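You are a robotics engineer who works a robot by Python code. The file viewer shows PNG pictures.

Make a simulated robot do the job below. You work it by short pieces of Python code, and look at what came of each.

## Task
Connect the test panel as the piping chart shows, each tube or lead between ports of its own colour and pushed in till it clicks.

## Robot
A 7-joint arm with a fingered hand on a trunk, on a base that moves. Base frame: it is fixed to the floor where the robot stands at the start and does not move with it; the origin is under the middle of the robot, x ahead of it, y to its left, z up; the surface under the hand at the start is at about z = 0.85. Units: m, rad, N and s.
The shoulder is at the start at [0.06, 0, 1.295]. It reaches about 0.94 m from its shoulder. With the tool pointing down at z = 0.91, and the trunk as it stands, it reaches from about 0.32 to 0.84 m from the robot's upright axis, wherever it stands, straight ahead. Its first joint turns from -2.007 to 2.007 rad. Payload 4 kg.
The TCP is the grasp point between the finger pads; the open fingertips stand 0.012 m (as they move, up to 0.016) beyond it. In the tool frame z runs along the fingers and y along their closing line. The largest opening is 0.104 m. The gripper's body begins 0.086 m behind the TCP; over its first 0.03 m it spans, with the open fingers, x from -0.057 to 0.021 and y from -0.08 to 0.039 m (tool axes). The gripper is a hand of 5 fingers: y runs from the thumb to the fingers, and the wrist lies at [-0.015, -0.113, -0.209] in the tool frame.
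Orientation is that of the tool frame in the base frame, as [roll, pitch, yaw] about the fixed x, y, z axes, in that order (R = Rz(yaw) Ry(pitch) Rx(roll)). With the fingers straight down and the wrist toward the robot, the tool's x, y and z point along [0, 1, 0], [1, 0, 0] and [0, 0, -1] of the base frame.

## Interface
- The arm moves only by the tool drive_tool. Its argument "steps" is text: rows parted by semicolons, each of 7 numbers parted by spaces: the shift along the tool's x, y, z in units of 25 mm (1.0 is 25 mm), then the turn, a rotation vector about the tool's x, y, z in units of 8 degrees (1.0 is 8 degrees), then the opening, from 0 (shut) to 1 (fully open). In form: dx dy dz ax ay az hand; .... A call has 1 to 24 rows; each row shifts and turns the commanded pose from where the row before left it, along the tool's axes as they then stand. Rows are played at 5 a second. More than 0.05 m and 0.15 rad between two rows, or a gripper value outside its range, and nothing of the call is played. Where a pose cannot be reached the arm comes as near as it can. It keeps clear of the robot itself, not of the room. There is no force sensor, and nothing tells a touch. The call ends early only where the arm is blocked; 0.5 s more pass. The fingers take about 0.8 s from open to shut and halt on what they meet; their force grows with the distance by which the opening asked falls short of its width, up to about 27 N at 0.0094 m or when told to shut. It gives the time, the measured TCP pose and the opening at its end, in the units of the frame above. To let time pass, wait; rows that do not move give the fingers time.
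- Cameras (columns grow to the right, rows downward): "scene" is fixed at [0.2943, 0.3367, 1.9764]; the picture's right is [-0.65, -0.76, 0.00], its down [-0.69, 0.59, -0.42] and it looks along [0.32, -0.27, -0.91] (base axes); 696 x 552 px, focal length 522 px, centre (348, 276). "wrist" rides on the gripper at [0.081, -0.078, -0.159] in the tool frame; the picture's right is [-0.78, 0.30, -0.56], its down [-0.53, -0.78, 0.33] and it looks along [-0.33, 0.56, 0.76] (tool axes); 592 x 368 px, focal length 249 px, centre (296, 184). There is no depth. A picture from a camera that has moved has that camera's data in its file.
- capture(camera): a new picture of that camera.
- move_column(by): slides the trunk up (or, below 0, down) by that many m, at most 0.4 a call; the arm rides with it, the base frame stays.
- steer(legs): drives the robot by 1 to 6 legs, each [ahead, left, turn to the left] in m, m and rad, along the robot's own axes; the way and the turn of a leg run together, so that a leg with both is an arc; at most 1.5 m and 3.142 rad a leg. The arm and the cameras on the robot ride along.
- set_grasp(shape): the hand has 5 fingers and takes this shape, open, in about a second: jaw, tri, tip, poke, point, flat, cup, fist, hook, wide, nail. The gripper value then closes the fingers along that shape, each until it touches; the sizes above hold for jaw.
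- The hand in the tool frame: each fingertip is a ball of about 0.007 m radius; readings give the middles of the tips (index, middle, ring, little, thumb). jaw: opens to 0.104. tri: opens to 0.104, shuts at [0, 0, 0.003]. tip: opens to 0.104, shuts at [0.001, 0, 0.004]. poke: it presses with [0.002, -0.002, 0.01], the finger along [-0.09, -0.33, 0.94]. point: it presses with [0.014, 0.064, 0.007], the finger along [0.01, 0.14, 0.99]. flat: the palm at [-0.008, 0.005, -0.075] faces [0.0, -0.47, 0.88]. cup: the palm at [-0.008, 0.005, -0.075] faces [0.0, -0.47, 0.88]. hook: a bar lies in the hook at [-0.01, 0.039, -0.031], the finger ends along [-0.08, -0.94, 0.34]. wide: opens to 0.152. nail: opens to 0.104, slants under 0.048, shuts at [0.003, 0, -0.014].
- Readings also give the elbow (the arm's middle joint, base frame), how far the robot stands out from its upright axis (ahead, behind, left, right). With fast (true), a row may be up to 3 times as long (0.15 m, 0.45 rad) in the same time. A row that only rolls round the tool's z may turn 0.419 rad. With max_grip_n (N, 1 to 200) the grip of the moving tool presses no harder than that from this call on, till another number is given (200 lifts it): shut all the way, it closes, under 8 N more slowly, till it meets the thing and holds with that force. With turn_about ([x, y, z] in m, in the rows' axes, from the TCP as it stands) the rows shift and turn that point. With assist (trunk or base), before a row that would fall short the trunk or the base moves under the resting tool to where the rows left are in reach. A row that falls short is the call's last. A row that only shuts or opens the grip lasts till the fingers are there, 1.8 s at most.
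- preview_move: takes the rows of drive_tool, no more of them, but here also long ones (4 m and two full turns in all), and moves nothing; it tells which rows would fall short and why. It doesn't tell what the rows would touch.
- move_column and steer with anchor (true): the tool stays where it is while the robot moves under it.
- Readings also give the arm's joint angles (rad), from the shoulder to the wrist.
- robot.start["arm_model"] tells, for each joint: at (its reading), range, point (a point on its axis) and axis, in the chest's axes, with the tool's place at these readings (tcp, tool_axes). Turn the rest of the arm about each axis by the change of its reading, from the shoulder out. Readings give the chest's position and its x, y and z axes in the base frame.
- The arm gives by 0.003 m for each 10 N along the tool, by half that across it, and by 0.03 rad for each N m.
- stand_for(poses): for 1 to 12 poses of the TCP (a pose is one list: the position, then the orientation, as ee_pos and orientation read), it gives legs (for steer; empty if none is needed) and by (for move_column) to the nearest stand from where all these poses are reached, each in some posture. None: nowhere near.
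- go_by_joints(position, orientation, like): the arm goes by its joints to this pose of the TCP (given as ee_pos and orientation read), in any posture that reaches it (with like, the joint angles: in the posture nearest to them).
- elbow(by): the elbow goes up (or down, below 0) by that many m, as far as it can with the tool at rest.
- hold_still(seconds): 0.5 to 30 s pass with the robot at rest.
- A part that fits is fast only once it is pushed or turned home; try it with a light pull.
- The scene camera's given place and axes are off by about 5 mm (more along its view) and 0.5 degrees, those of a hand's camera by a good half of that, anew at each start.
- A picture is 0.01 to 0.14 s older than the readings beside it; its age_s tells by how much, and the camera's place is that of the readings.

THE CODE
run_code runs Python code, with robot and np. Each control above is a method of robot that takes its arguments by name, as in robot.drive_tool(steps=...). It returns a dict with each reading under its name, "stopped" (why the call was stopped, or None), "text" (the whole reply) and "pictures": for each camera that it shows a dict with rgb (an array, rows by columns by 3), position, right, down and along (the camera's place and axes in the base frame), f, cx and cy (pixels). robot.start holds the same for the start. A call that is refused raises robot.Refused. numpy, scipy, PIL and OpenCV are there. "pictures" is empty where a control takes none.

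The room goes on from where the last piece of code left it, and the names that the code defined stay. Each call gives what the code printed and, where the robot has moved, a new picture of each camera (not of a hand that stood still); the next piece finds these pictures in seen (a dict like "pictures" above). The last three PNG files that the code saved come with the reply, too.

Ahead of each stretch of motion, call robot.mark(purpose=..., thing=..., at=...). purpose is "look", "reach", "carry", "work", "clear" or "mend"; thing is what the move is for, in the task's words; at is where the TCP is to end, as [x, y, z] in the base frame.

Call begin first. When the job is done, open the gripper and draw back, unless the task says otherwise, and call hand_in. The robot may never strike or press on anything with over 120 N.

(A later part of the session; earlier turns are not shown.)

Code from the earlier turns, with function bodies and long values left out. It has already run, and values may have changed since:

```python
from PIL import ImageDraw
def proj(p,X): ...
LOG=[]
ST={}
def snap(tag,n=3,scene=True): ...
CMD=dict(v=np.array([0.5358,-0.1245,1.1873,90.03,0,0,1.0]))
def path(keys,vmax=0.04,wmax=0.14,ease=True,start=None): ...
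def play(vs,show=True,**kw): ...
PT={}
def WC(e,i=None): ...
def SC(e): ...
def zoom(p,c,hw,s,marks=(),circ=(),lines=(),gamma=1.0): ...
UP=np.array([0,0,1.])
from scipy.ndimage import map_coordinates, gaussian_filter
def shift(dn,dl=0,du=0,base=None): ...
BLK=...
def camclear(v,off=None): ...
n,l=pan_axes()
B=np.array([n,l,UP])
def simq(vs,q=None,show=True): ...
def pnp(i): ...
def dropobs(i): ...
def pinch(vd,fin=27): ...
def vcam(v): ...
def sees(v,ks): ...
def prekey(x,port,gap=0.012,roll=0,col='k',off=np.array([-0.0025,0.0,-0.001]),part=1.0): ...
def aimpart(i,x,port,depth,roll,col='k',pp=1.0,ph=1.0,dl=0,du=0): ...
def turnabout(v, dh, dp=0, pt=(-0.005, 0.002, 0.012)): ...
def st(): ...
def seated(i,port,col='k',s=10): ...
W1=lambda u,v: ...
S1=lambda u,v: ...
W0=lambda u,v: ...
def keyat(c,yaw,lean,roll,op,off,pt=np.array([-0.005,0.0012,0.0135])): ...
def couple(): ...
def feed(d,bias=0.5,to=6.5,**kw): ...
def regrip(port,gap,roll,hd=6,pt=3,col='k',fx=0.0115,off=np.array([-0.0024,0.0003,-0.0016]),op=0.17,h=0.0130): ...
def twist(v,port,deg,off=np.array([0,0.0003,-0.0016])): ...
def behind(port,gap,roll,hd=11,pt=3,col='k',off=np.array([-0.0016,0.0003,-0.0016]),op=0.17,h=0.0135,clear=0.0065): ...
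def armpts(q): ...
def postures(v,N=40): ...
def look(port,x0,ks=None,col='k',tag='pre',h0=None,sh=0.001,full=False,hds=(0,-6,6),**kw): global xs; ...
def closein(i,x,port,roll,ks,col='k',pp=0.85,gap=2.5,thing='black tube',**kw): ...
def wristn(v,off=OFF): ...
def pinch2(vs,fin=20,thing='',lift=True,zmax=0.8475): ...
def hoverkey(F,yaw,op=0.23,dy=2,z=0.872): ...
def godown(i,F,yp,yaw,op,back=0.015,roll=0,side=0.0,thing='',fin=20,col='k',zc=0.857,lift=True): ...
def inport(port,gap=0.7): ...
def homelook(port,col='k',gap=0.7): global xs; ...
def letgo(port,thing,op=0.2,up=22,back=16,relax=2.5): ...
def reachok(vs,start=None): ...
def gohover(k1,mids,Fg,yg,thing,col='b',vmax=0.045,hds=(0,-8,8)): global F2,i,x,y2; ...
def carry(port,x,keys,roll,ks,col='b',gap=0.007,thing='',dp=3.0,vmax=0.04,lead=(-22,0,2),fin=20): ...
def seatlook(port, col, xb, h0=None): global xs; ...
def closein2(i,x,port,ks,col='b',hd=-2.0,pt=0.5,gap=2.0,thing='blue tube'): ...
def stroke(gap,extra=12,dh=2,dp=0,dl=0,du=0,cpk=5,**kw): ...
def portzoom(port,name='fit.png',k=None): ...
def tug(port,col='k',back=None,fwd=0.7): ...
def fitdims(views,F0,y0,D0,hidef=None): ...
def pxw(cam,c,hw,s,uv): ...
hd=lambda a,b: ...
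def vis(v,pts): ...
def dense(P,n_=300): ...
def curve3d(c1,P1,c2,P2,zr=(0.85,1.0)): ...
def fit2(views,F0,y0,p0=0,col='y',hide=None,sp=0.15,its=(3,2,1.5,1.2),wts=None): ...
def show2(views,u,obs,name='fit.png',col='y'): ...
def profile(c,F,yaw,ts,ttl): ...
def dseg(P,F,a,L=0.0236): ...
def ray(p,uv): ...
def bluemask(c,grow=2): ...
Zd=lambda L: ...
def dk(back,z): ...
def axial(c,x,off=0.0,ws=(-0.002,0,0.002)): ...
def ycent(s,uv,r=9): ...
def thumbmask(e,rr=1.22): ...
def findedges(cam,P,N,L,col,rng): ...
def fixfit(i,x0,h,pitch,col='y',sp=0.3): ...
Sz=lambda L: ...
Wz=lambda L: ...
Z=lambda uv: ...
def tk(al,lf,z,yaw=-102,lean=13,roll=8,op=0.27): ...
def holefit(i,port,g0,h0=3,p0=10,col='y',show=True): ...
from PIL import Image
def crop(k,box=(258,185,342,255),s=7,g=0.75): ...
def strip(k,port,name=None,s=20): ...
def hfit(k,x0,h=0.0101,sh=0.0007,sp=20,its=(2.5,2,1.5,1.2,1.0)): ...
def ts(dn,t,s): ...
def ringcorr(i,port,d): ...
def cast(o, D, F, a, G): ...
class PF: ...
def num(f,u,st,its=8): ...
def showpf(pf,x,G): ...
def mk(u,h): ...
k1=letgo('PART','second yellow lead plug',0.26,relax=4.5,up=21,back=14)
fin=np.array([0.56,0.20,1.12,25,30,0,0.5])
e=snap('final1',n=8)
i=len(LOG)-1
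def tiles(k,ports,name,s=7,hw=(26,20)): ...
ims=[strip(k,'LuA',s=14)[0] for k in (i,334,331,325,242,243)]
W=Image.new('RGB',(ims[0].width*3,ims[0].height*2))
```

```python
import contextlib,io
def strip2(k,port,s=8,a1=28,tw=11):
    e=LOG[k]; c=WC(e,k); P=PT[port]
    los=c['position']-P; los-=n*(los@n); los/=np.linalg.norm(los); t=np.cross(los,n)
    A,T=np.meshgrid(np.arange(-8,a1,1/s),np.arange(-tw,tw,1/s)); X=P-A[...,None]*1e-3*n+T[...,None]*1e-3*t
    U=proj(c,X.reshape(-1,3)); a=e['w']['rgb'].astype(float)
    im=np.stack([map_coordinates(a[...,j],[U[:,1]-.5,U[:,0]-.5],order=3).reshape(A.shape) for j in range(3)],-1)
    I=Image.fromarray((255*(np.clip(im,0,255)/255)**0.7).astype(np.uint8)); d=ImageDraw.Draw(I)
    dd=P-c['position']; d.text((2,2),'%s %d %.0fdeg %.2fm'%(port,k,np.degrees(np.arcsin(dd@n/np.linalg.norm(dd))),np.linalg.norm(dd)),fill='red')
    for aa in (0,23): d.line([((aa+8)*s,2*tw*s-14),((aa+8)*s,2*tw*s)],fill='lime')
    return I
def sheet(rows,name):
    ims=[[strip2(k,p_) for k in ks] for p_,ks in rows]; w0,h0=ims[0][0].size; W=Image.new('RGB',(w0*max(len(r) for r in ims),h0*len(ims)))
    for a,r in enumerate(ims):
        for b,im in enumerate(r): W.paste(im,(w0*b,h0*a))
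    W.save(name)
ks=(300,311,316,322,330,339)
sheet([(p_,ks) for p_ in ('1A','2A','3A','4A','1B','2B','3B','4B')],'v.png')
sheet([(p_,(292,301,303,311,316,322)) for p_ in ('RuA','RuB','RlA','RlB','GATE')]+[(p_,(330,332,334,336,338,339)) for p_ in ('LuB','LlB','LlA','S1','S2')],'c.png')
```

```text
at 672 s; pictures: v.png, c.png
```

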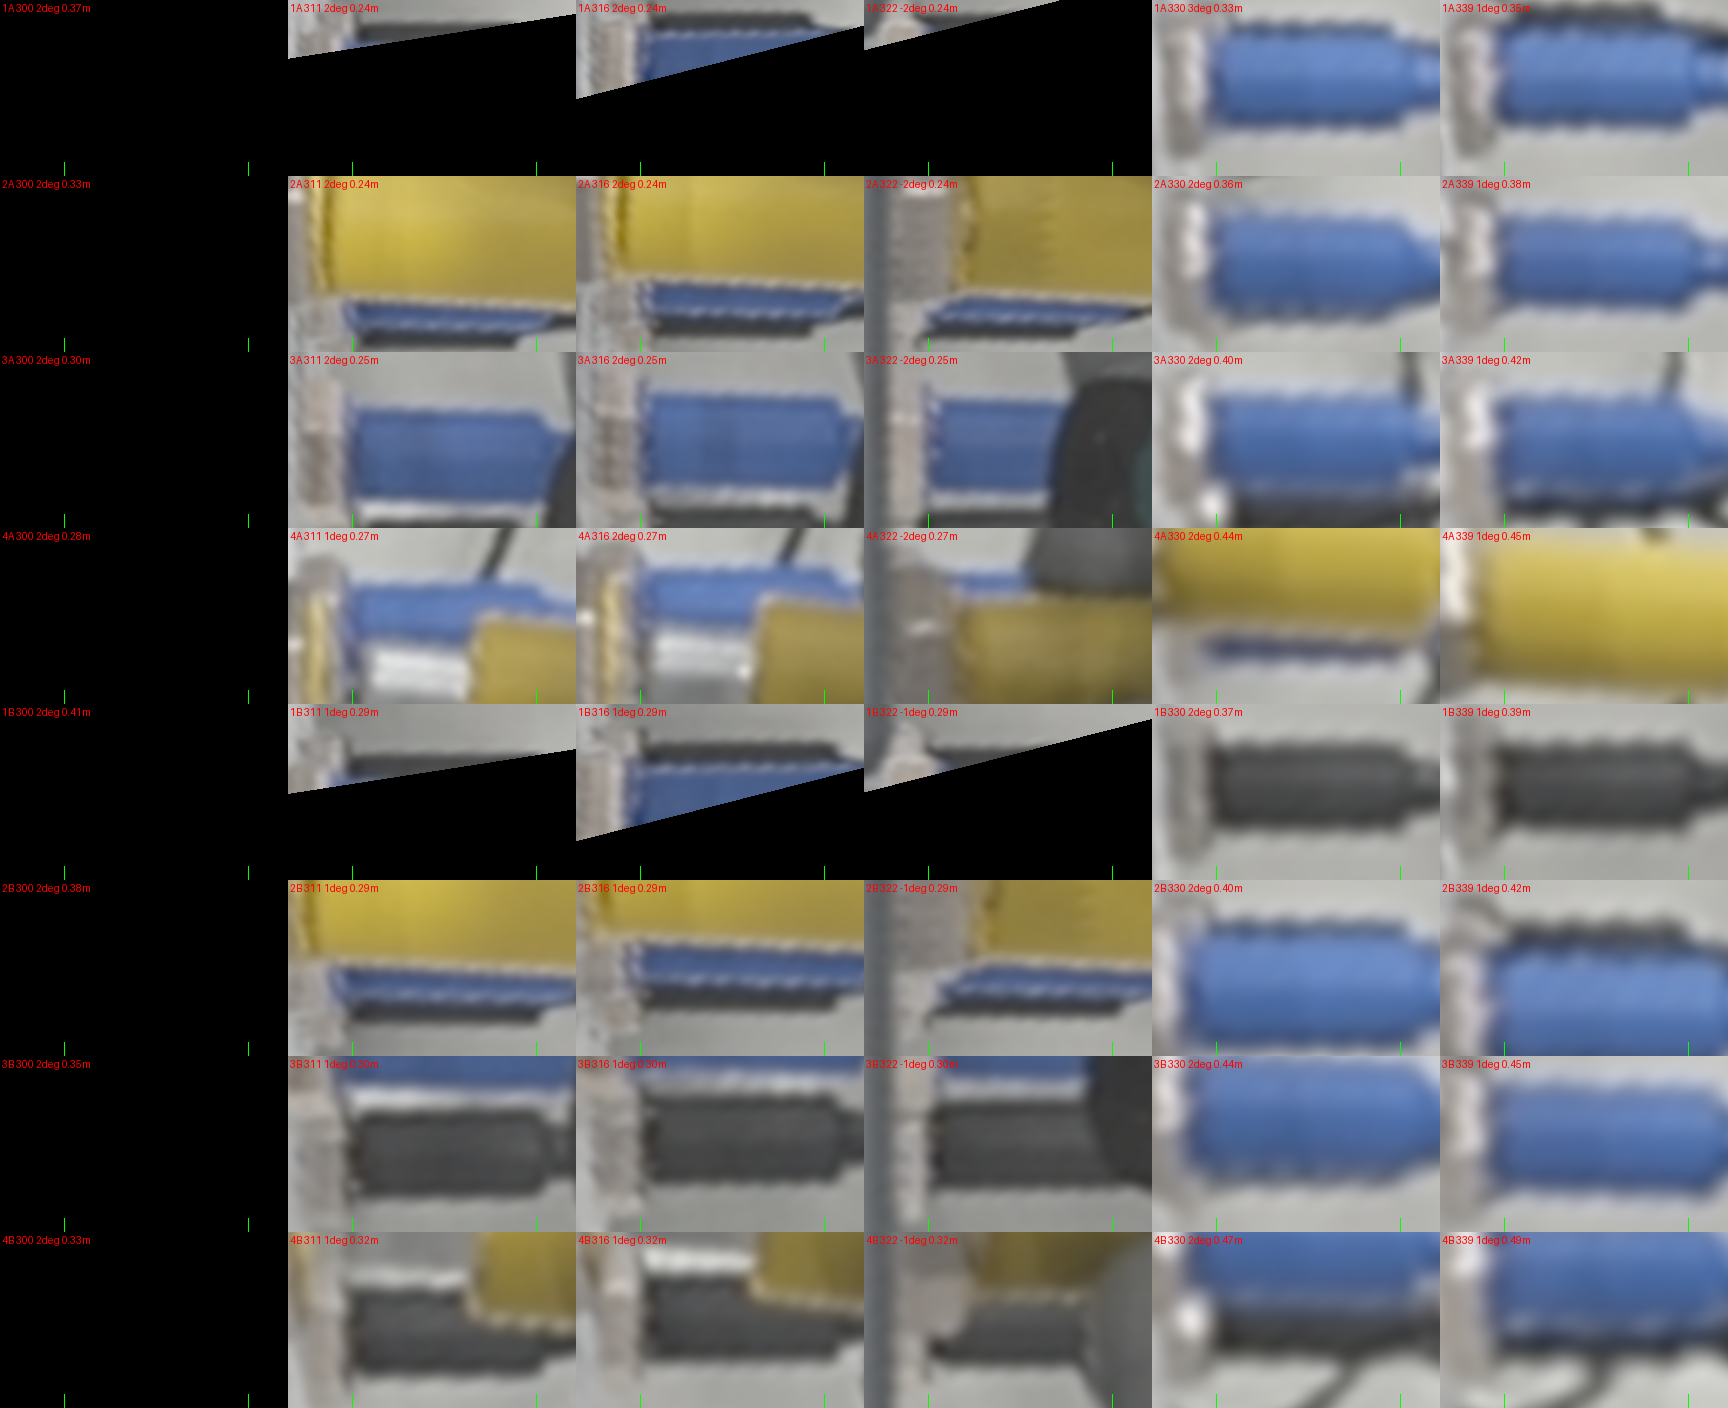

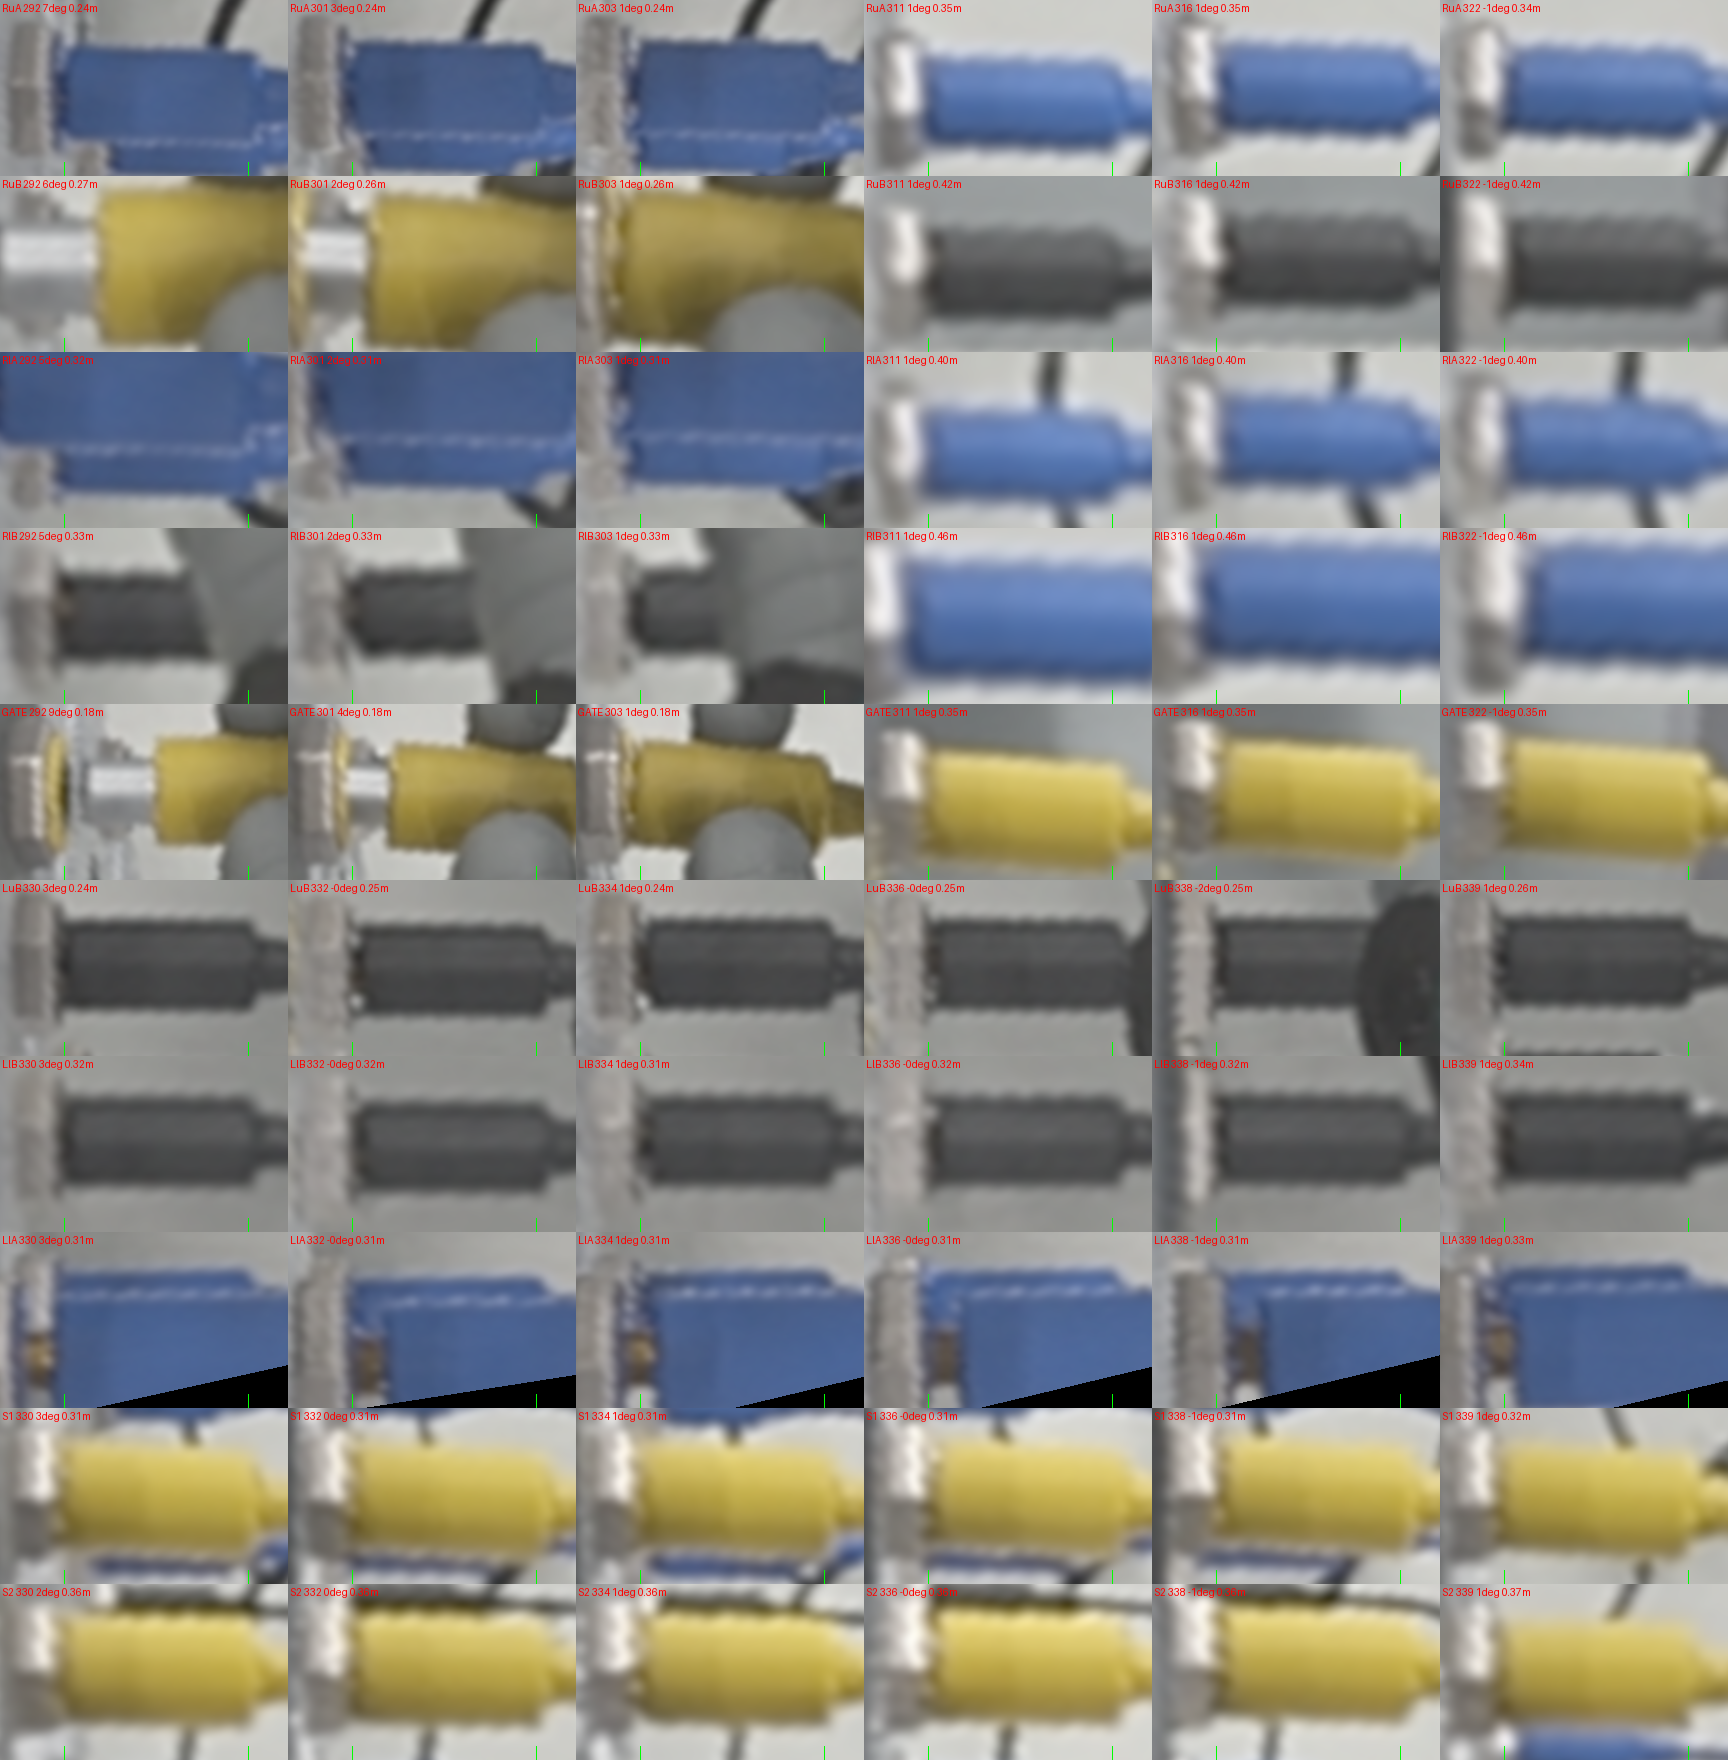

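```python
for k in (241,242,243,244):
    e_=LOG[k]; print(k,(B@e_['p']*1e3).round(1),e_['op'],None if 'cmd' not in e_ else e_['cmd'].round(4),None if 'x' not in e_ else ((e_['x'][:3]*1e3).round(1),np.degrees(e_['x'][3:]).round(1)),e_['q'].round(2))
BLK.append((0.752,0.361,0.377,1.057,1.073))
offp=B.T@np.array([-1.5,-2.0,-2.2])*1e-3
c=PT['LuA']-0.0185*n+UP*0.0004
vg=keyat(c,-9.5,28,-2,0.25,offp); vh=shift(-3,0,22,base=vg); print(vg.round(4),(B@(vg[:3]+offp)*1e3).round(1))
a1=shift(-18,35,8); a1[4]=25; a2=shift(-16,-4,62,base=vg); a2[4]=27
vs=path([a1,a2,vh],vmax=0.025); print(len(vs),min(camclear(v) for v in vs+[shift(16,base=vg)]),max(wristn(v)[0] for v in vs),reachok(vs+[vg,shift(16,base=vg)]),simq(vs+[vg,shift(16,base=vg)],show=False)[-1].round(2))
for v in vs: print((B@v[:3]*1e3).round(0),v[3:].round(1))
```

```text
241 [760.3 459.6 978.9] 0.0044 [  0.8069   0.3756   0.9802 -12.616   20.8927   2.       0.    ] (array([11.6,  2.7, 12.7]), array([ 3.1, 10.3])) [-0.35  1.39  0.86  0.68  1.71 -1.73 -0.32]
242 [767.3 459.6 977.7] 0.0048 None None [-0.37  1.41  0.85  0.63  1.7  -1.73 -0.35]
243 [784.3 460.8 977.3] 0.0052 None None [-0.44  1.48  0.84  0.4   1.69 -1.75 -0.46]
244 [780.9 459.4 976.8] 0.005 None None [-0.41  1.45  0.85  0.49  1.69 -1.74 -0.41]
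[ 0.8219  0.3749  0.9785 -9.5    28.     -2.      0.25  ] [775.3 459.2 976.3]
8 27.2 0.668 True [-0.5   1.39  0.44  0.57  1.94 -1.59 -0.38]
[ 761.  378. 1081.] [-9.5 23.1  0.   0.3]
[ 750.  397. 1085.] [-9.5 24.6  0.   0.3]
[ 749.  420. 1081.] [-9.5 25.6 -0.3  0.3]
[ 752.  438. 1068.] [-9.5 26.2 -1.1  0.3]
[ 757.  453. 1051.] [-9.5 26.7 -1.8  0.3]
[ 764.  459. 1030.] [-9.5 27.3 -2.   0.2]
[ 771.  461. 1008.] [-9.5 27.8 -2.   0.2]
[ 774.  461. 1001.] [-9.5 28.  -2.   0.2]
at 672 s; pictures: scene, wrist
```

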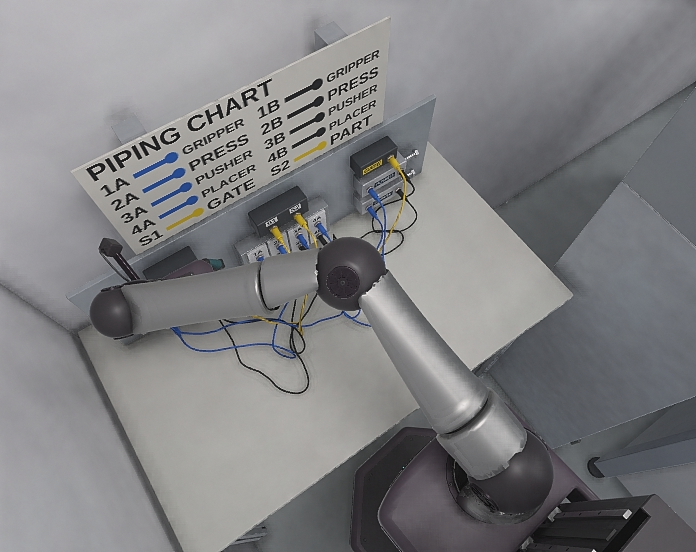

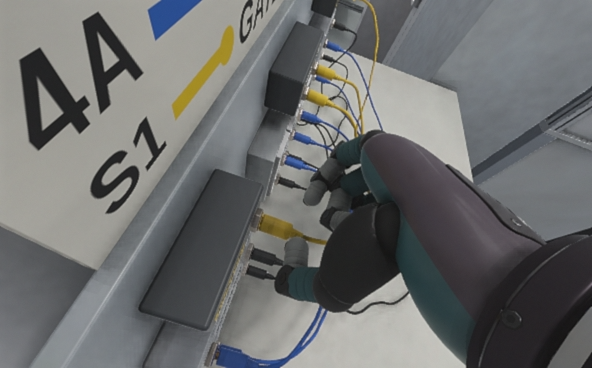

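```python
robot.mark(purpose='mend',thing='blue tube plug in port PLACER A, standing 3 mm out',at=[float(a) for a in vg[:3]])
play(vs); st(); e=snap('hovLuA',n=5); i=len(LOG)-1
ims=[strip(i,'LuA')[0],strip(i,'LlA')[0]]
W=Image.new('RGB',(880*2,560)); [W.paste(im,(880*(k%2),560*(k//2))) for k,im in enumerate(ims)]; W.save('cmp.png')
```

```text
t 674.1 pos [0.8166 0.3715 0.9972] err mm [-2.3 -3.7 -3.3] deg [-0.28  0.24  0.2 ] open 0.026 q [-0.35  1.39  0.92  0.73  1.51 -1.76 -0.29] elb [0.5235, 0.239, 1.2662] chest [0.1425, 0.1226, 1.2057]
lag [-1.9 -3.9 -3.3] pos [771.9 457.3 997.2] tips [[-5.7, -20.2, 12.7], [-5.0, 21.0, 14.5]] op 0.026
340 t dir [ 0.    0.91 -0.42] los [0.   0.42 0.91]
340 t dir [-0.    0.95 -0.31] los [-0.    0.31  0.95]
at 674 s; pictures: scene, wrist, cmp.png
```

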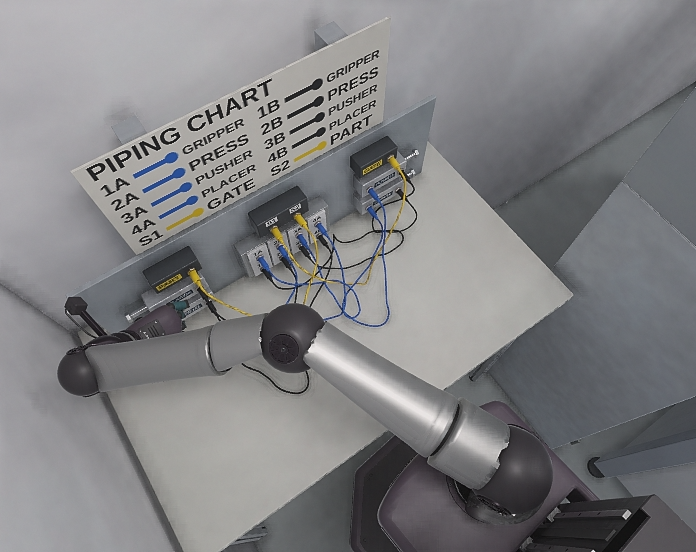

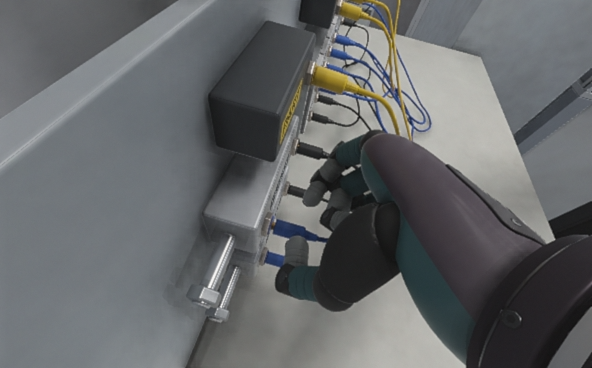

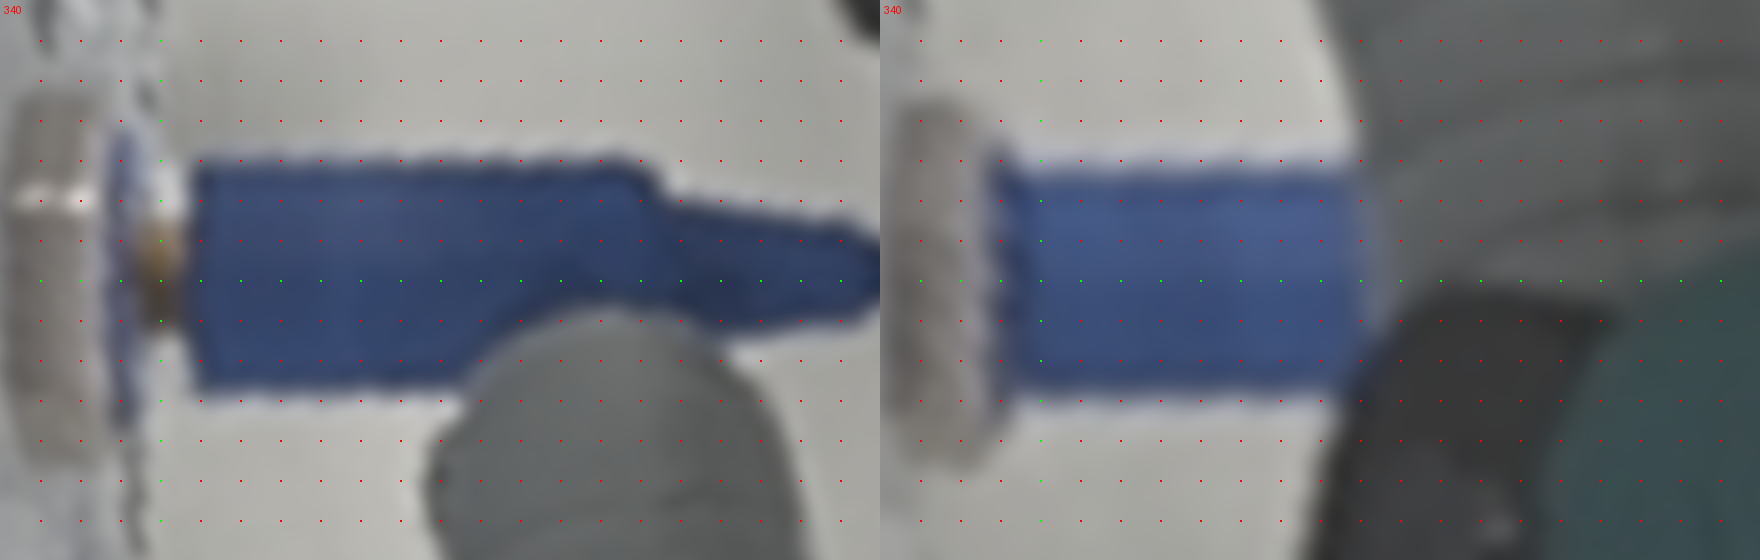

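```python
vg2=shift(1.3,1.5,0.6,base=vg)
play(path([shift(0,0,10,base=vg2),vg2],vmax=0.012),show=False); st()
e=snap('aroundLuA',n=3); i=len(LOG)-1
ok=abs((B@ST['p'])[2]-0.9765)<0.002 and abs((B@ST['p'])[1]-0.4592)<0.0022
if ok:
    v=CMD['v'].copy(); v[6]=0; play([v],max_grip_n=5,show=False); play([v],max_grip_n=22,show=False); st()
    e=snap('gripLuA',n=4)
ims=[strip(k,'LuA')[0] for k in (i,len(LOG)-1)]
W=Image.new('RGB',(880*2,560)); [W.paste(im,(880*(k%2),560*(k//2))) for k,im in enumerate(ims)]; W.save('cmp.png')
```

```text
lag [-2.2 -2.4 -1.9] pos [775.9 460.3 977.2] tips [[-5.7, -20.2, 12.7], [-5.0, 21.0, 14.5]] op 0.026
lag [-2.5 -2.1 -2.2] pos [775.6 460.6 976.9] tips [[-3.5, -11.7, 14.3], [-5.6, 11.1, 15.5]] op 0.0088
341 t dir [ 0.    0.88 -0.48] los [0.   0.48 0.88]
342 t dir [-0.    0.88 -0.48] los [0.   0.48 0.88]
at 678 s; pictures: scene, wrist, cmp.png
```

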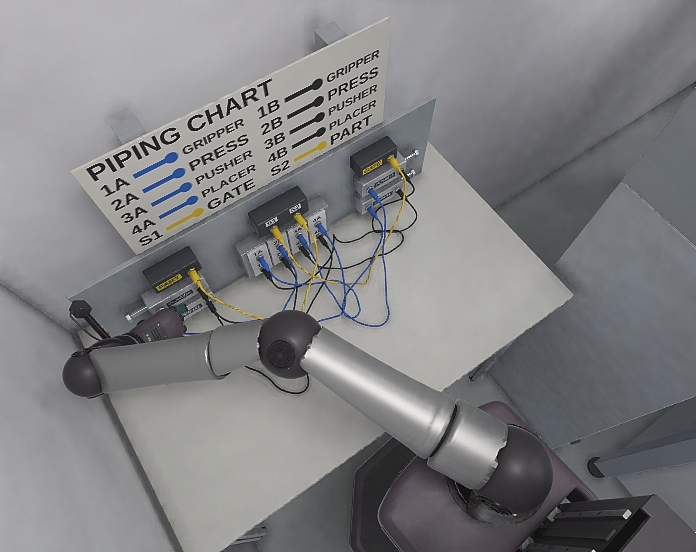

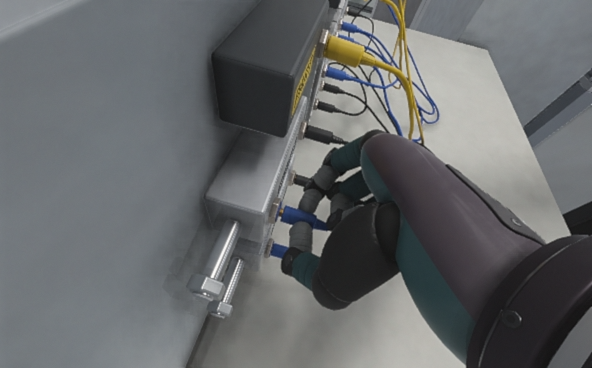

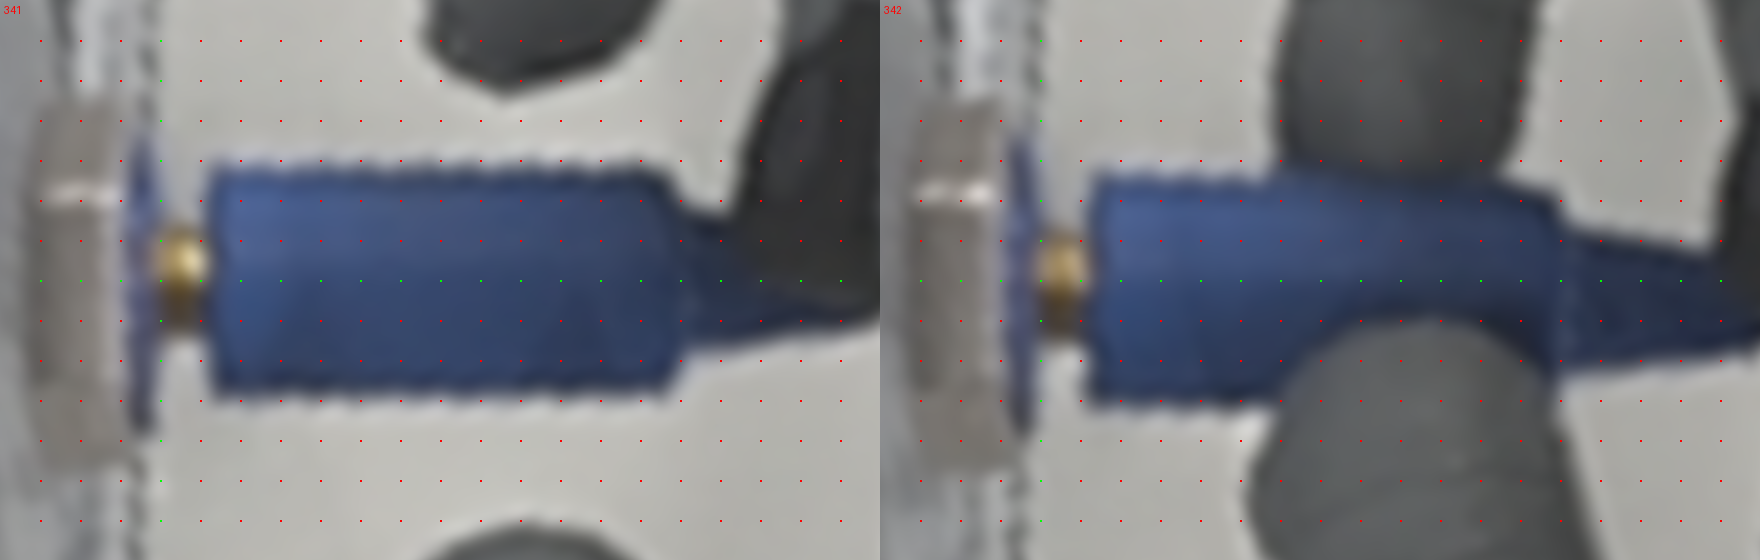

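```python
robot.mark(purpose='work',thing='blue tube plug into port PLACER A',at=[float(a) for a in shift(4)[:3]])
stroke(3.2,11,dh=0,dl=0.3,du=0.2,cpk=4.7,max_grip_n=24)
e=snap('homeLuA',n=4); i=len(LOG)-1
ims=[strip(k,'LuA')[0] for k in (i,243)]
W=Image.new('RGB',(880*2,560)); [W.paste(im,(880*(k%2),560*(k//2))) for k,im in enumerate(ims)]; W.save('cmp.png')
```

```text
lag [-9.2 -1.3 -0.8] pos [783.1 461.6 976.9] tips [[-3.5, -12.4, 13.9], [-8.4, 8.4, 15.7]] op 0.0093
343 t dir [ 0.    0.88 -0.48] los [-0.    0.48  0.88]
243 t dir [-0.    0.92 -0.4 ] los [-0.    0.4   0.92]
at 679 s; pictures: scene, wrist, cmp.png
```

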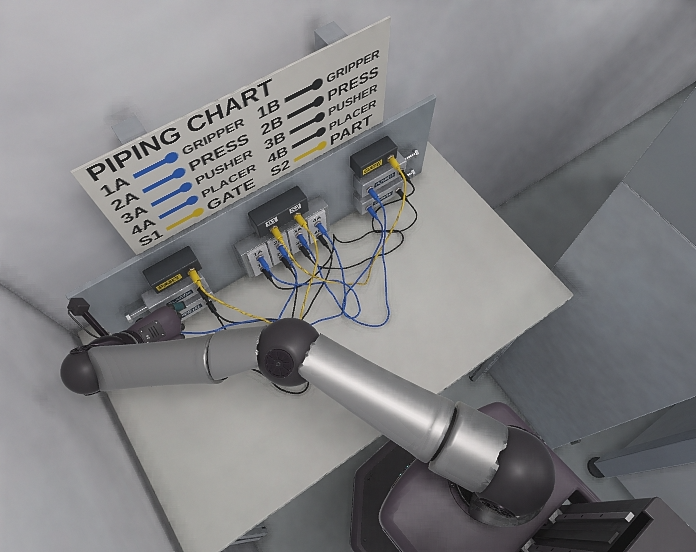

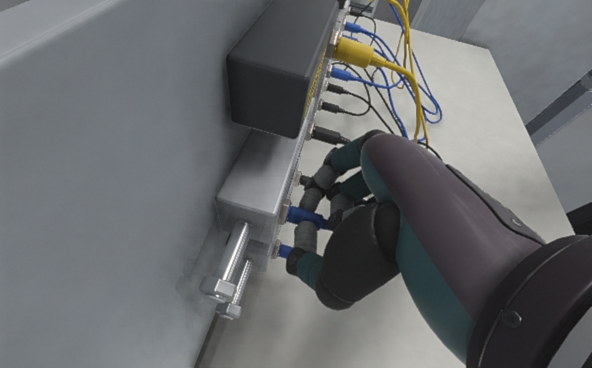

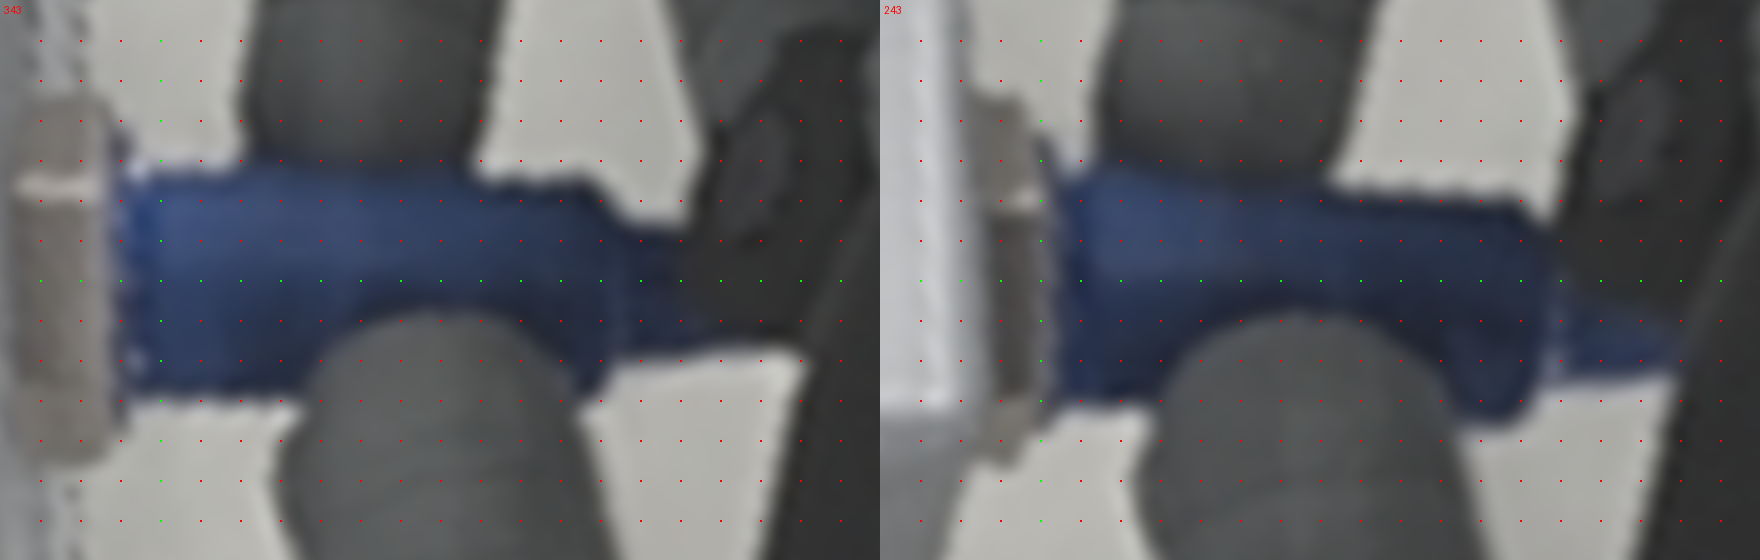

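```python
robot.mark(purpose='work',thing='light pull on blue plug in port PLACER A',at=[float(a) for a in shift(-9)[:3]])
tug('LuA','b',fwd=2.5,back=14); i=len(LOG)-1
ims=[strip(k,'LuA')[0] for k in (i,244)]
W=Image.new('RGB',(880*2,560)); [W.paste(im,(880*(k%2),560*(k//2))) for k,im in enumerate(ims)]; W.save('fit.png')
```

```text
lag [ 1.6 -2.  -2.4] pos [779.9 460.8 975.5] tips [[-3.2, -10.8, 14.2], [-6.5, 9.3, 15.4]] op 0.0077
344 t dir [ 0.    0.88 -0.48] los [0.   0.48 0.88]
244 t dir [-0.    0.92 -0.39] los [-0.    0.39  0.92]
at 681 s; pictures: scene, wrist, fit.png
```

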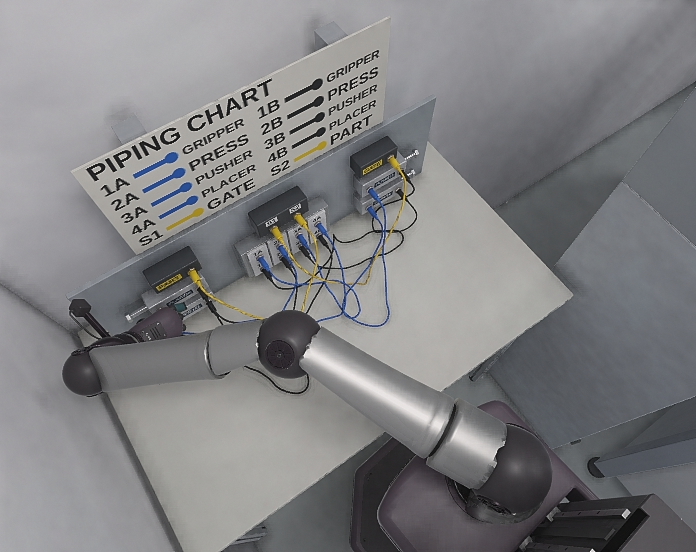

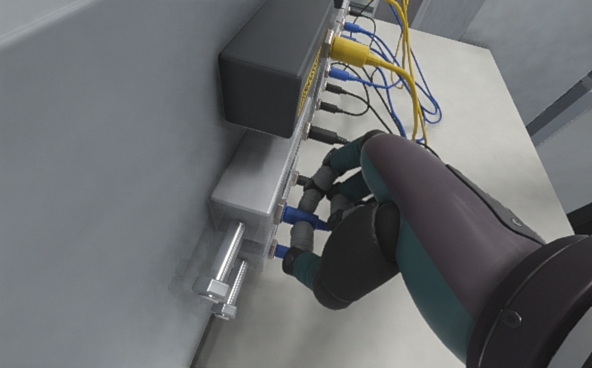

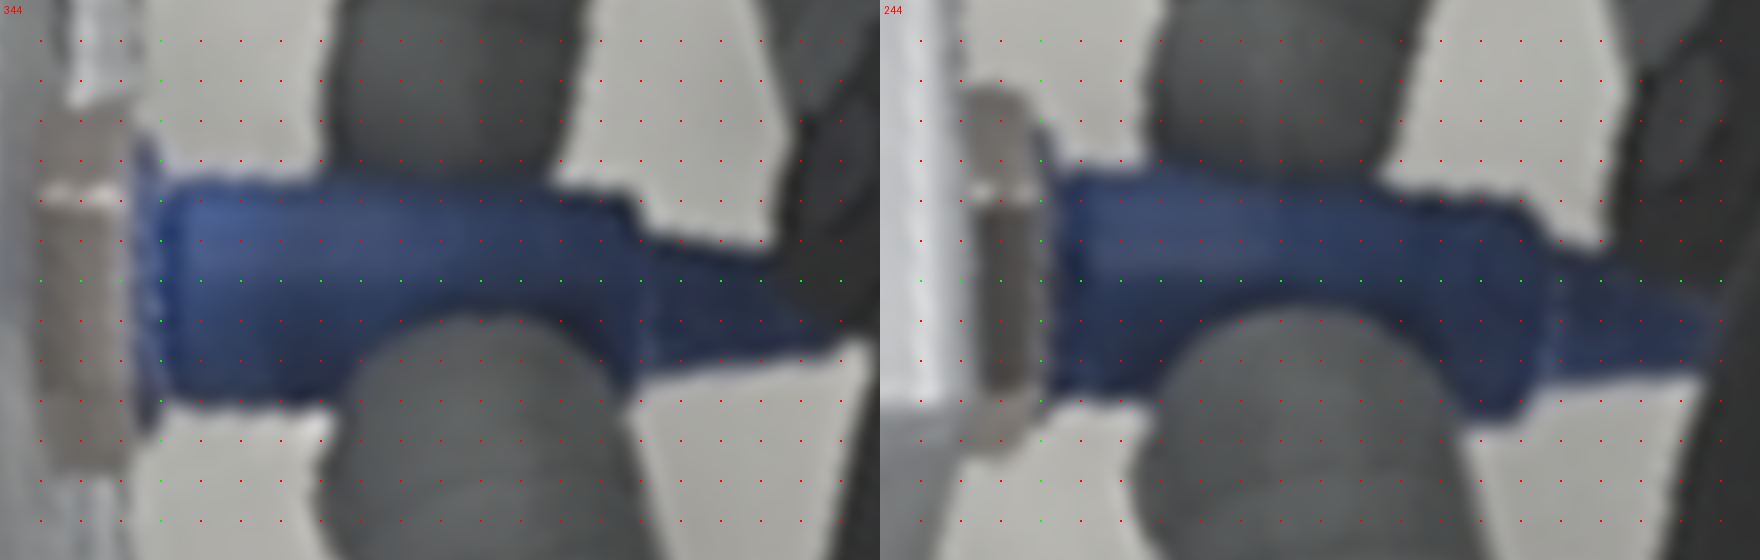

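```python
k1=letgo('LuA','blue tube plug',0.24,relax=3.5,up=21,back=19)
e=snap('relLuA',n=4); irel=len(LOG)-1
m1=shift(-85,0,60,base=k1); m1[3]=0; m1[6]=0.4
fin=np.array([0.56,0.30,1.13,15,30,0,0.6])
vs=path([k1,m1,fin],vmax=0.04); print(len(vs),min(camclear(v) for v in vs))
if reachok(vs):
    robot.mark(purpose='clear',thing='hand away from the test panel',at=[float(a) for a in fin[:3]])
    play(vs)
e=snap('final',n=8); i=len(LOG)-1
strip(irel,'LuA')[0].save('cmp.png')
Image.fromarray(e['w']['rgb']).resize((1776,1104),Image.BICUBIC).save('w.png')
s=SC(e); zoom(s,np.array([280,260.]),(190,160),4).save('z.png')
```

```text
10 50.6
t 684.2 pos [0.558  0.2977 1.1271] err mm [-2.  -2.3 -2.9] deg [-0.35  0.06  0.28] open 0.0621 q [ 0.2   0.65  1.35  2.1   1.79 -1.61  0.05] elb [0.4066, 0.0769, 1.4808] chest [0.1411, 0.1217, 1.205]
345 t dir [-0.    0.88 -0.48] los [0.   0.48 0.88]
at 684 s; pictures: scene, wrist, cmp.png, w.png, z.png
```

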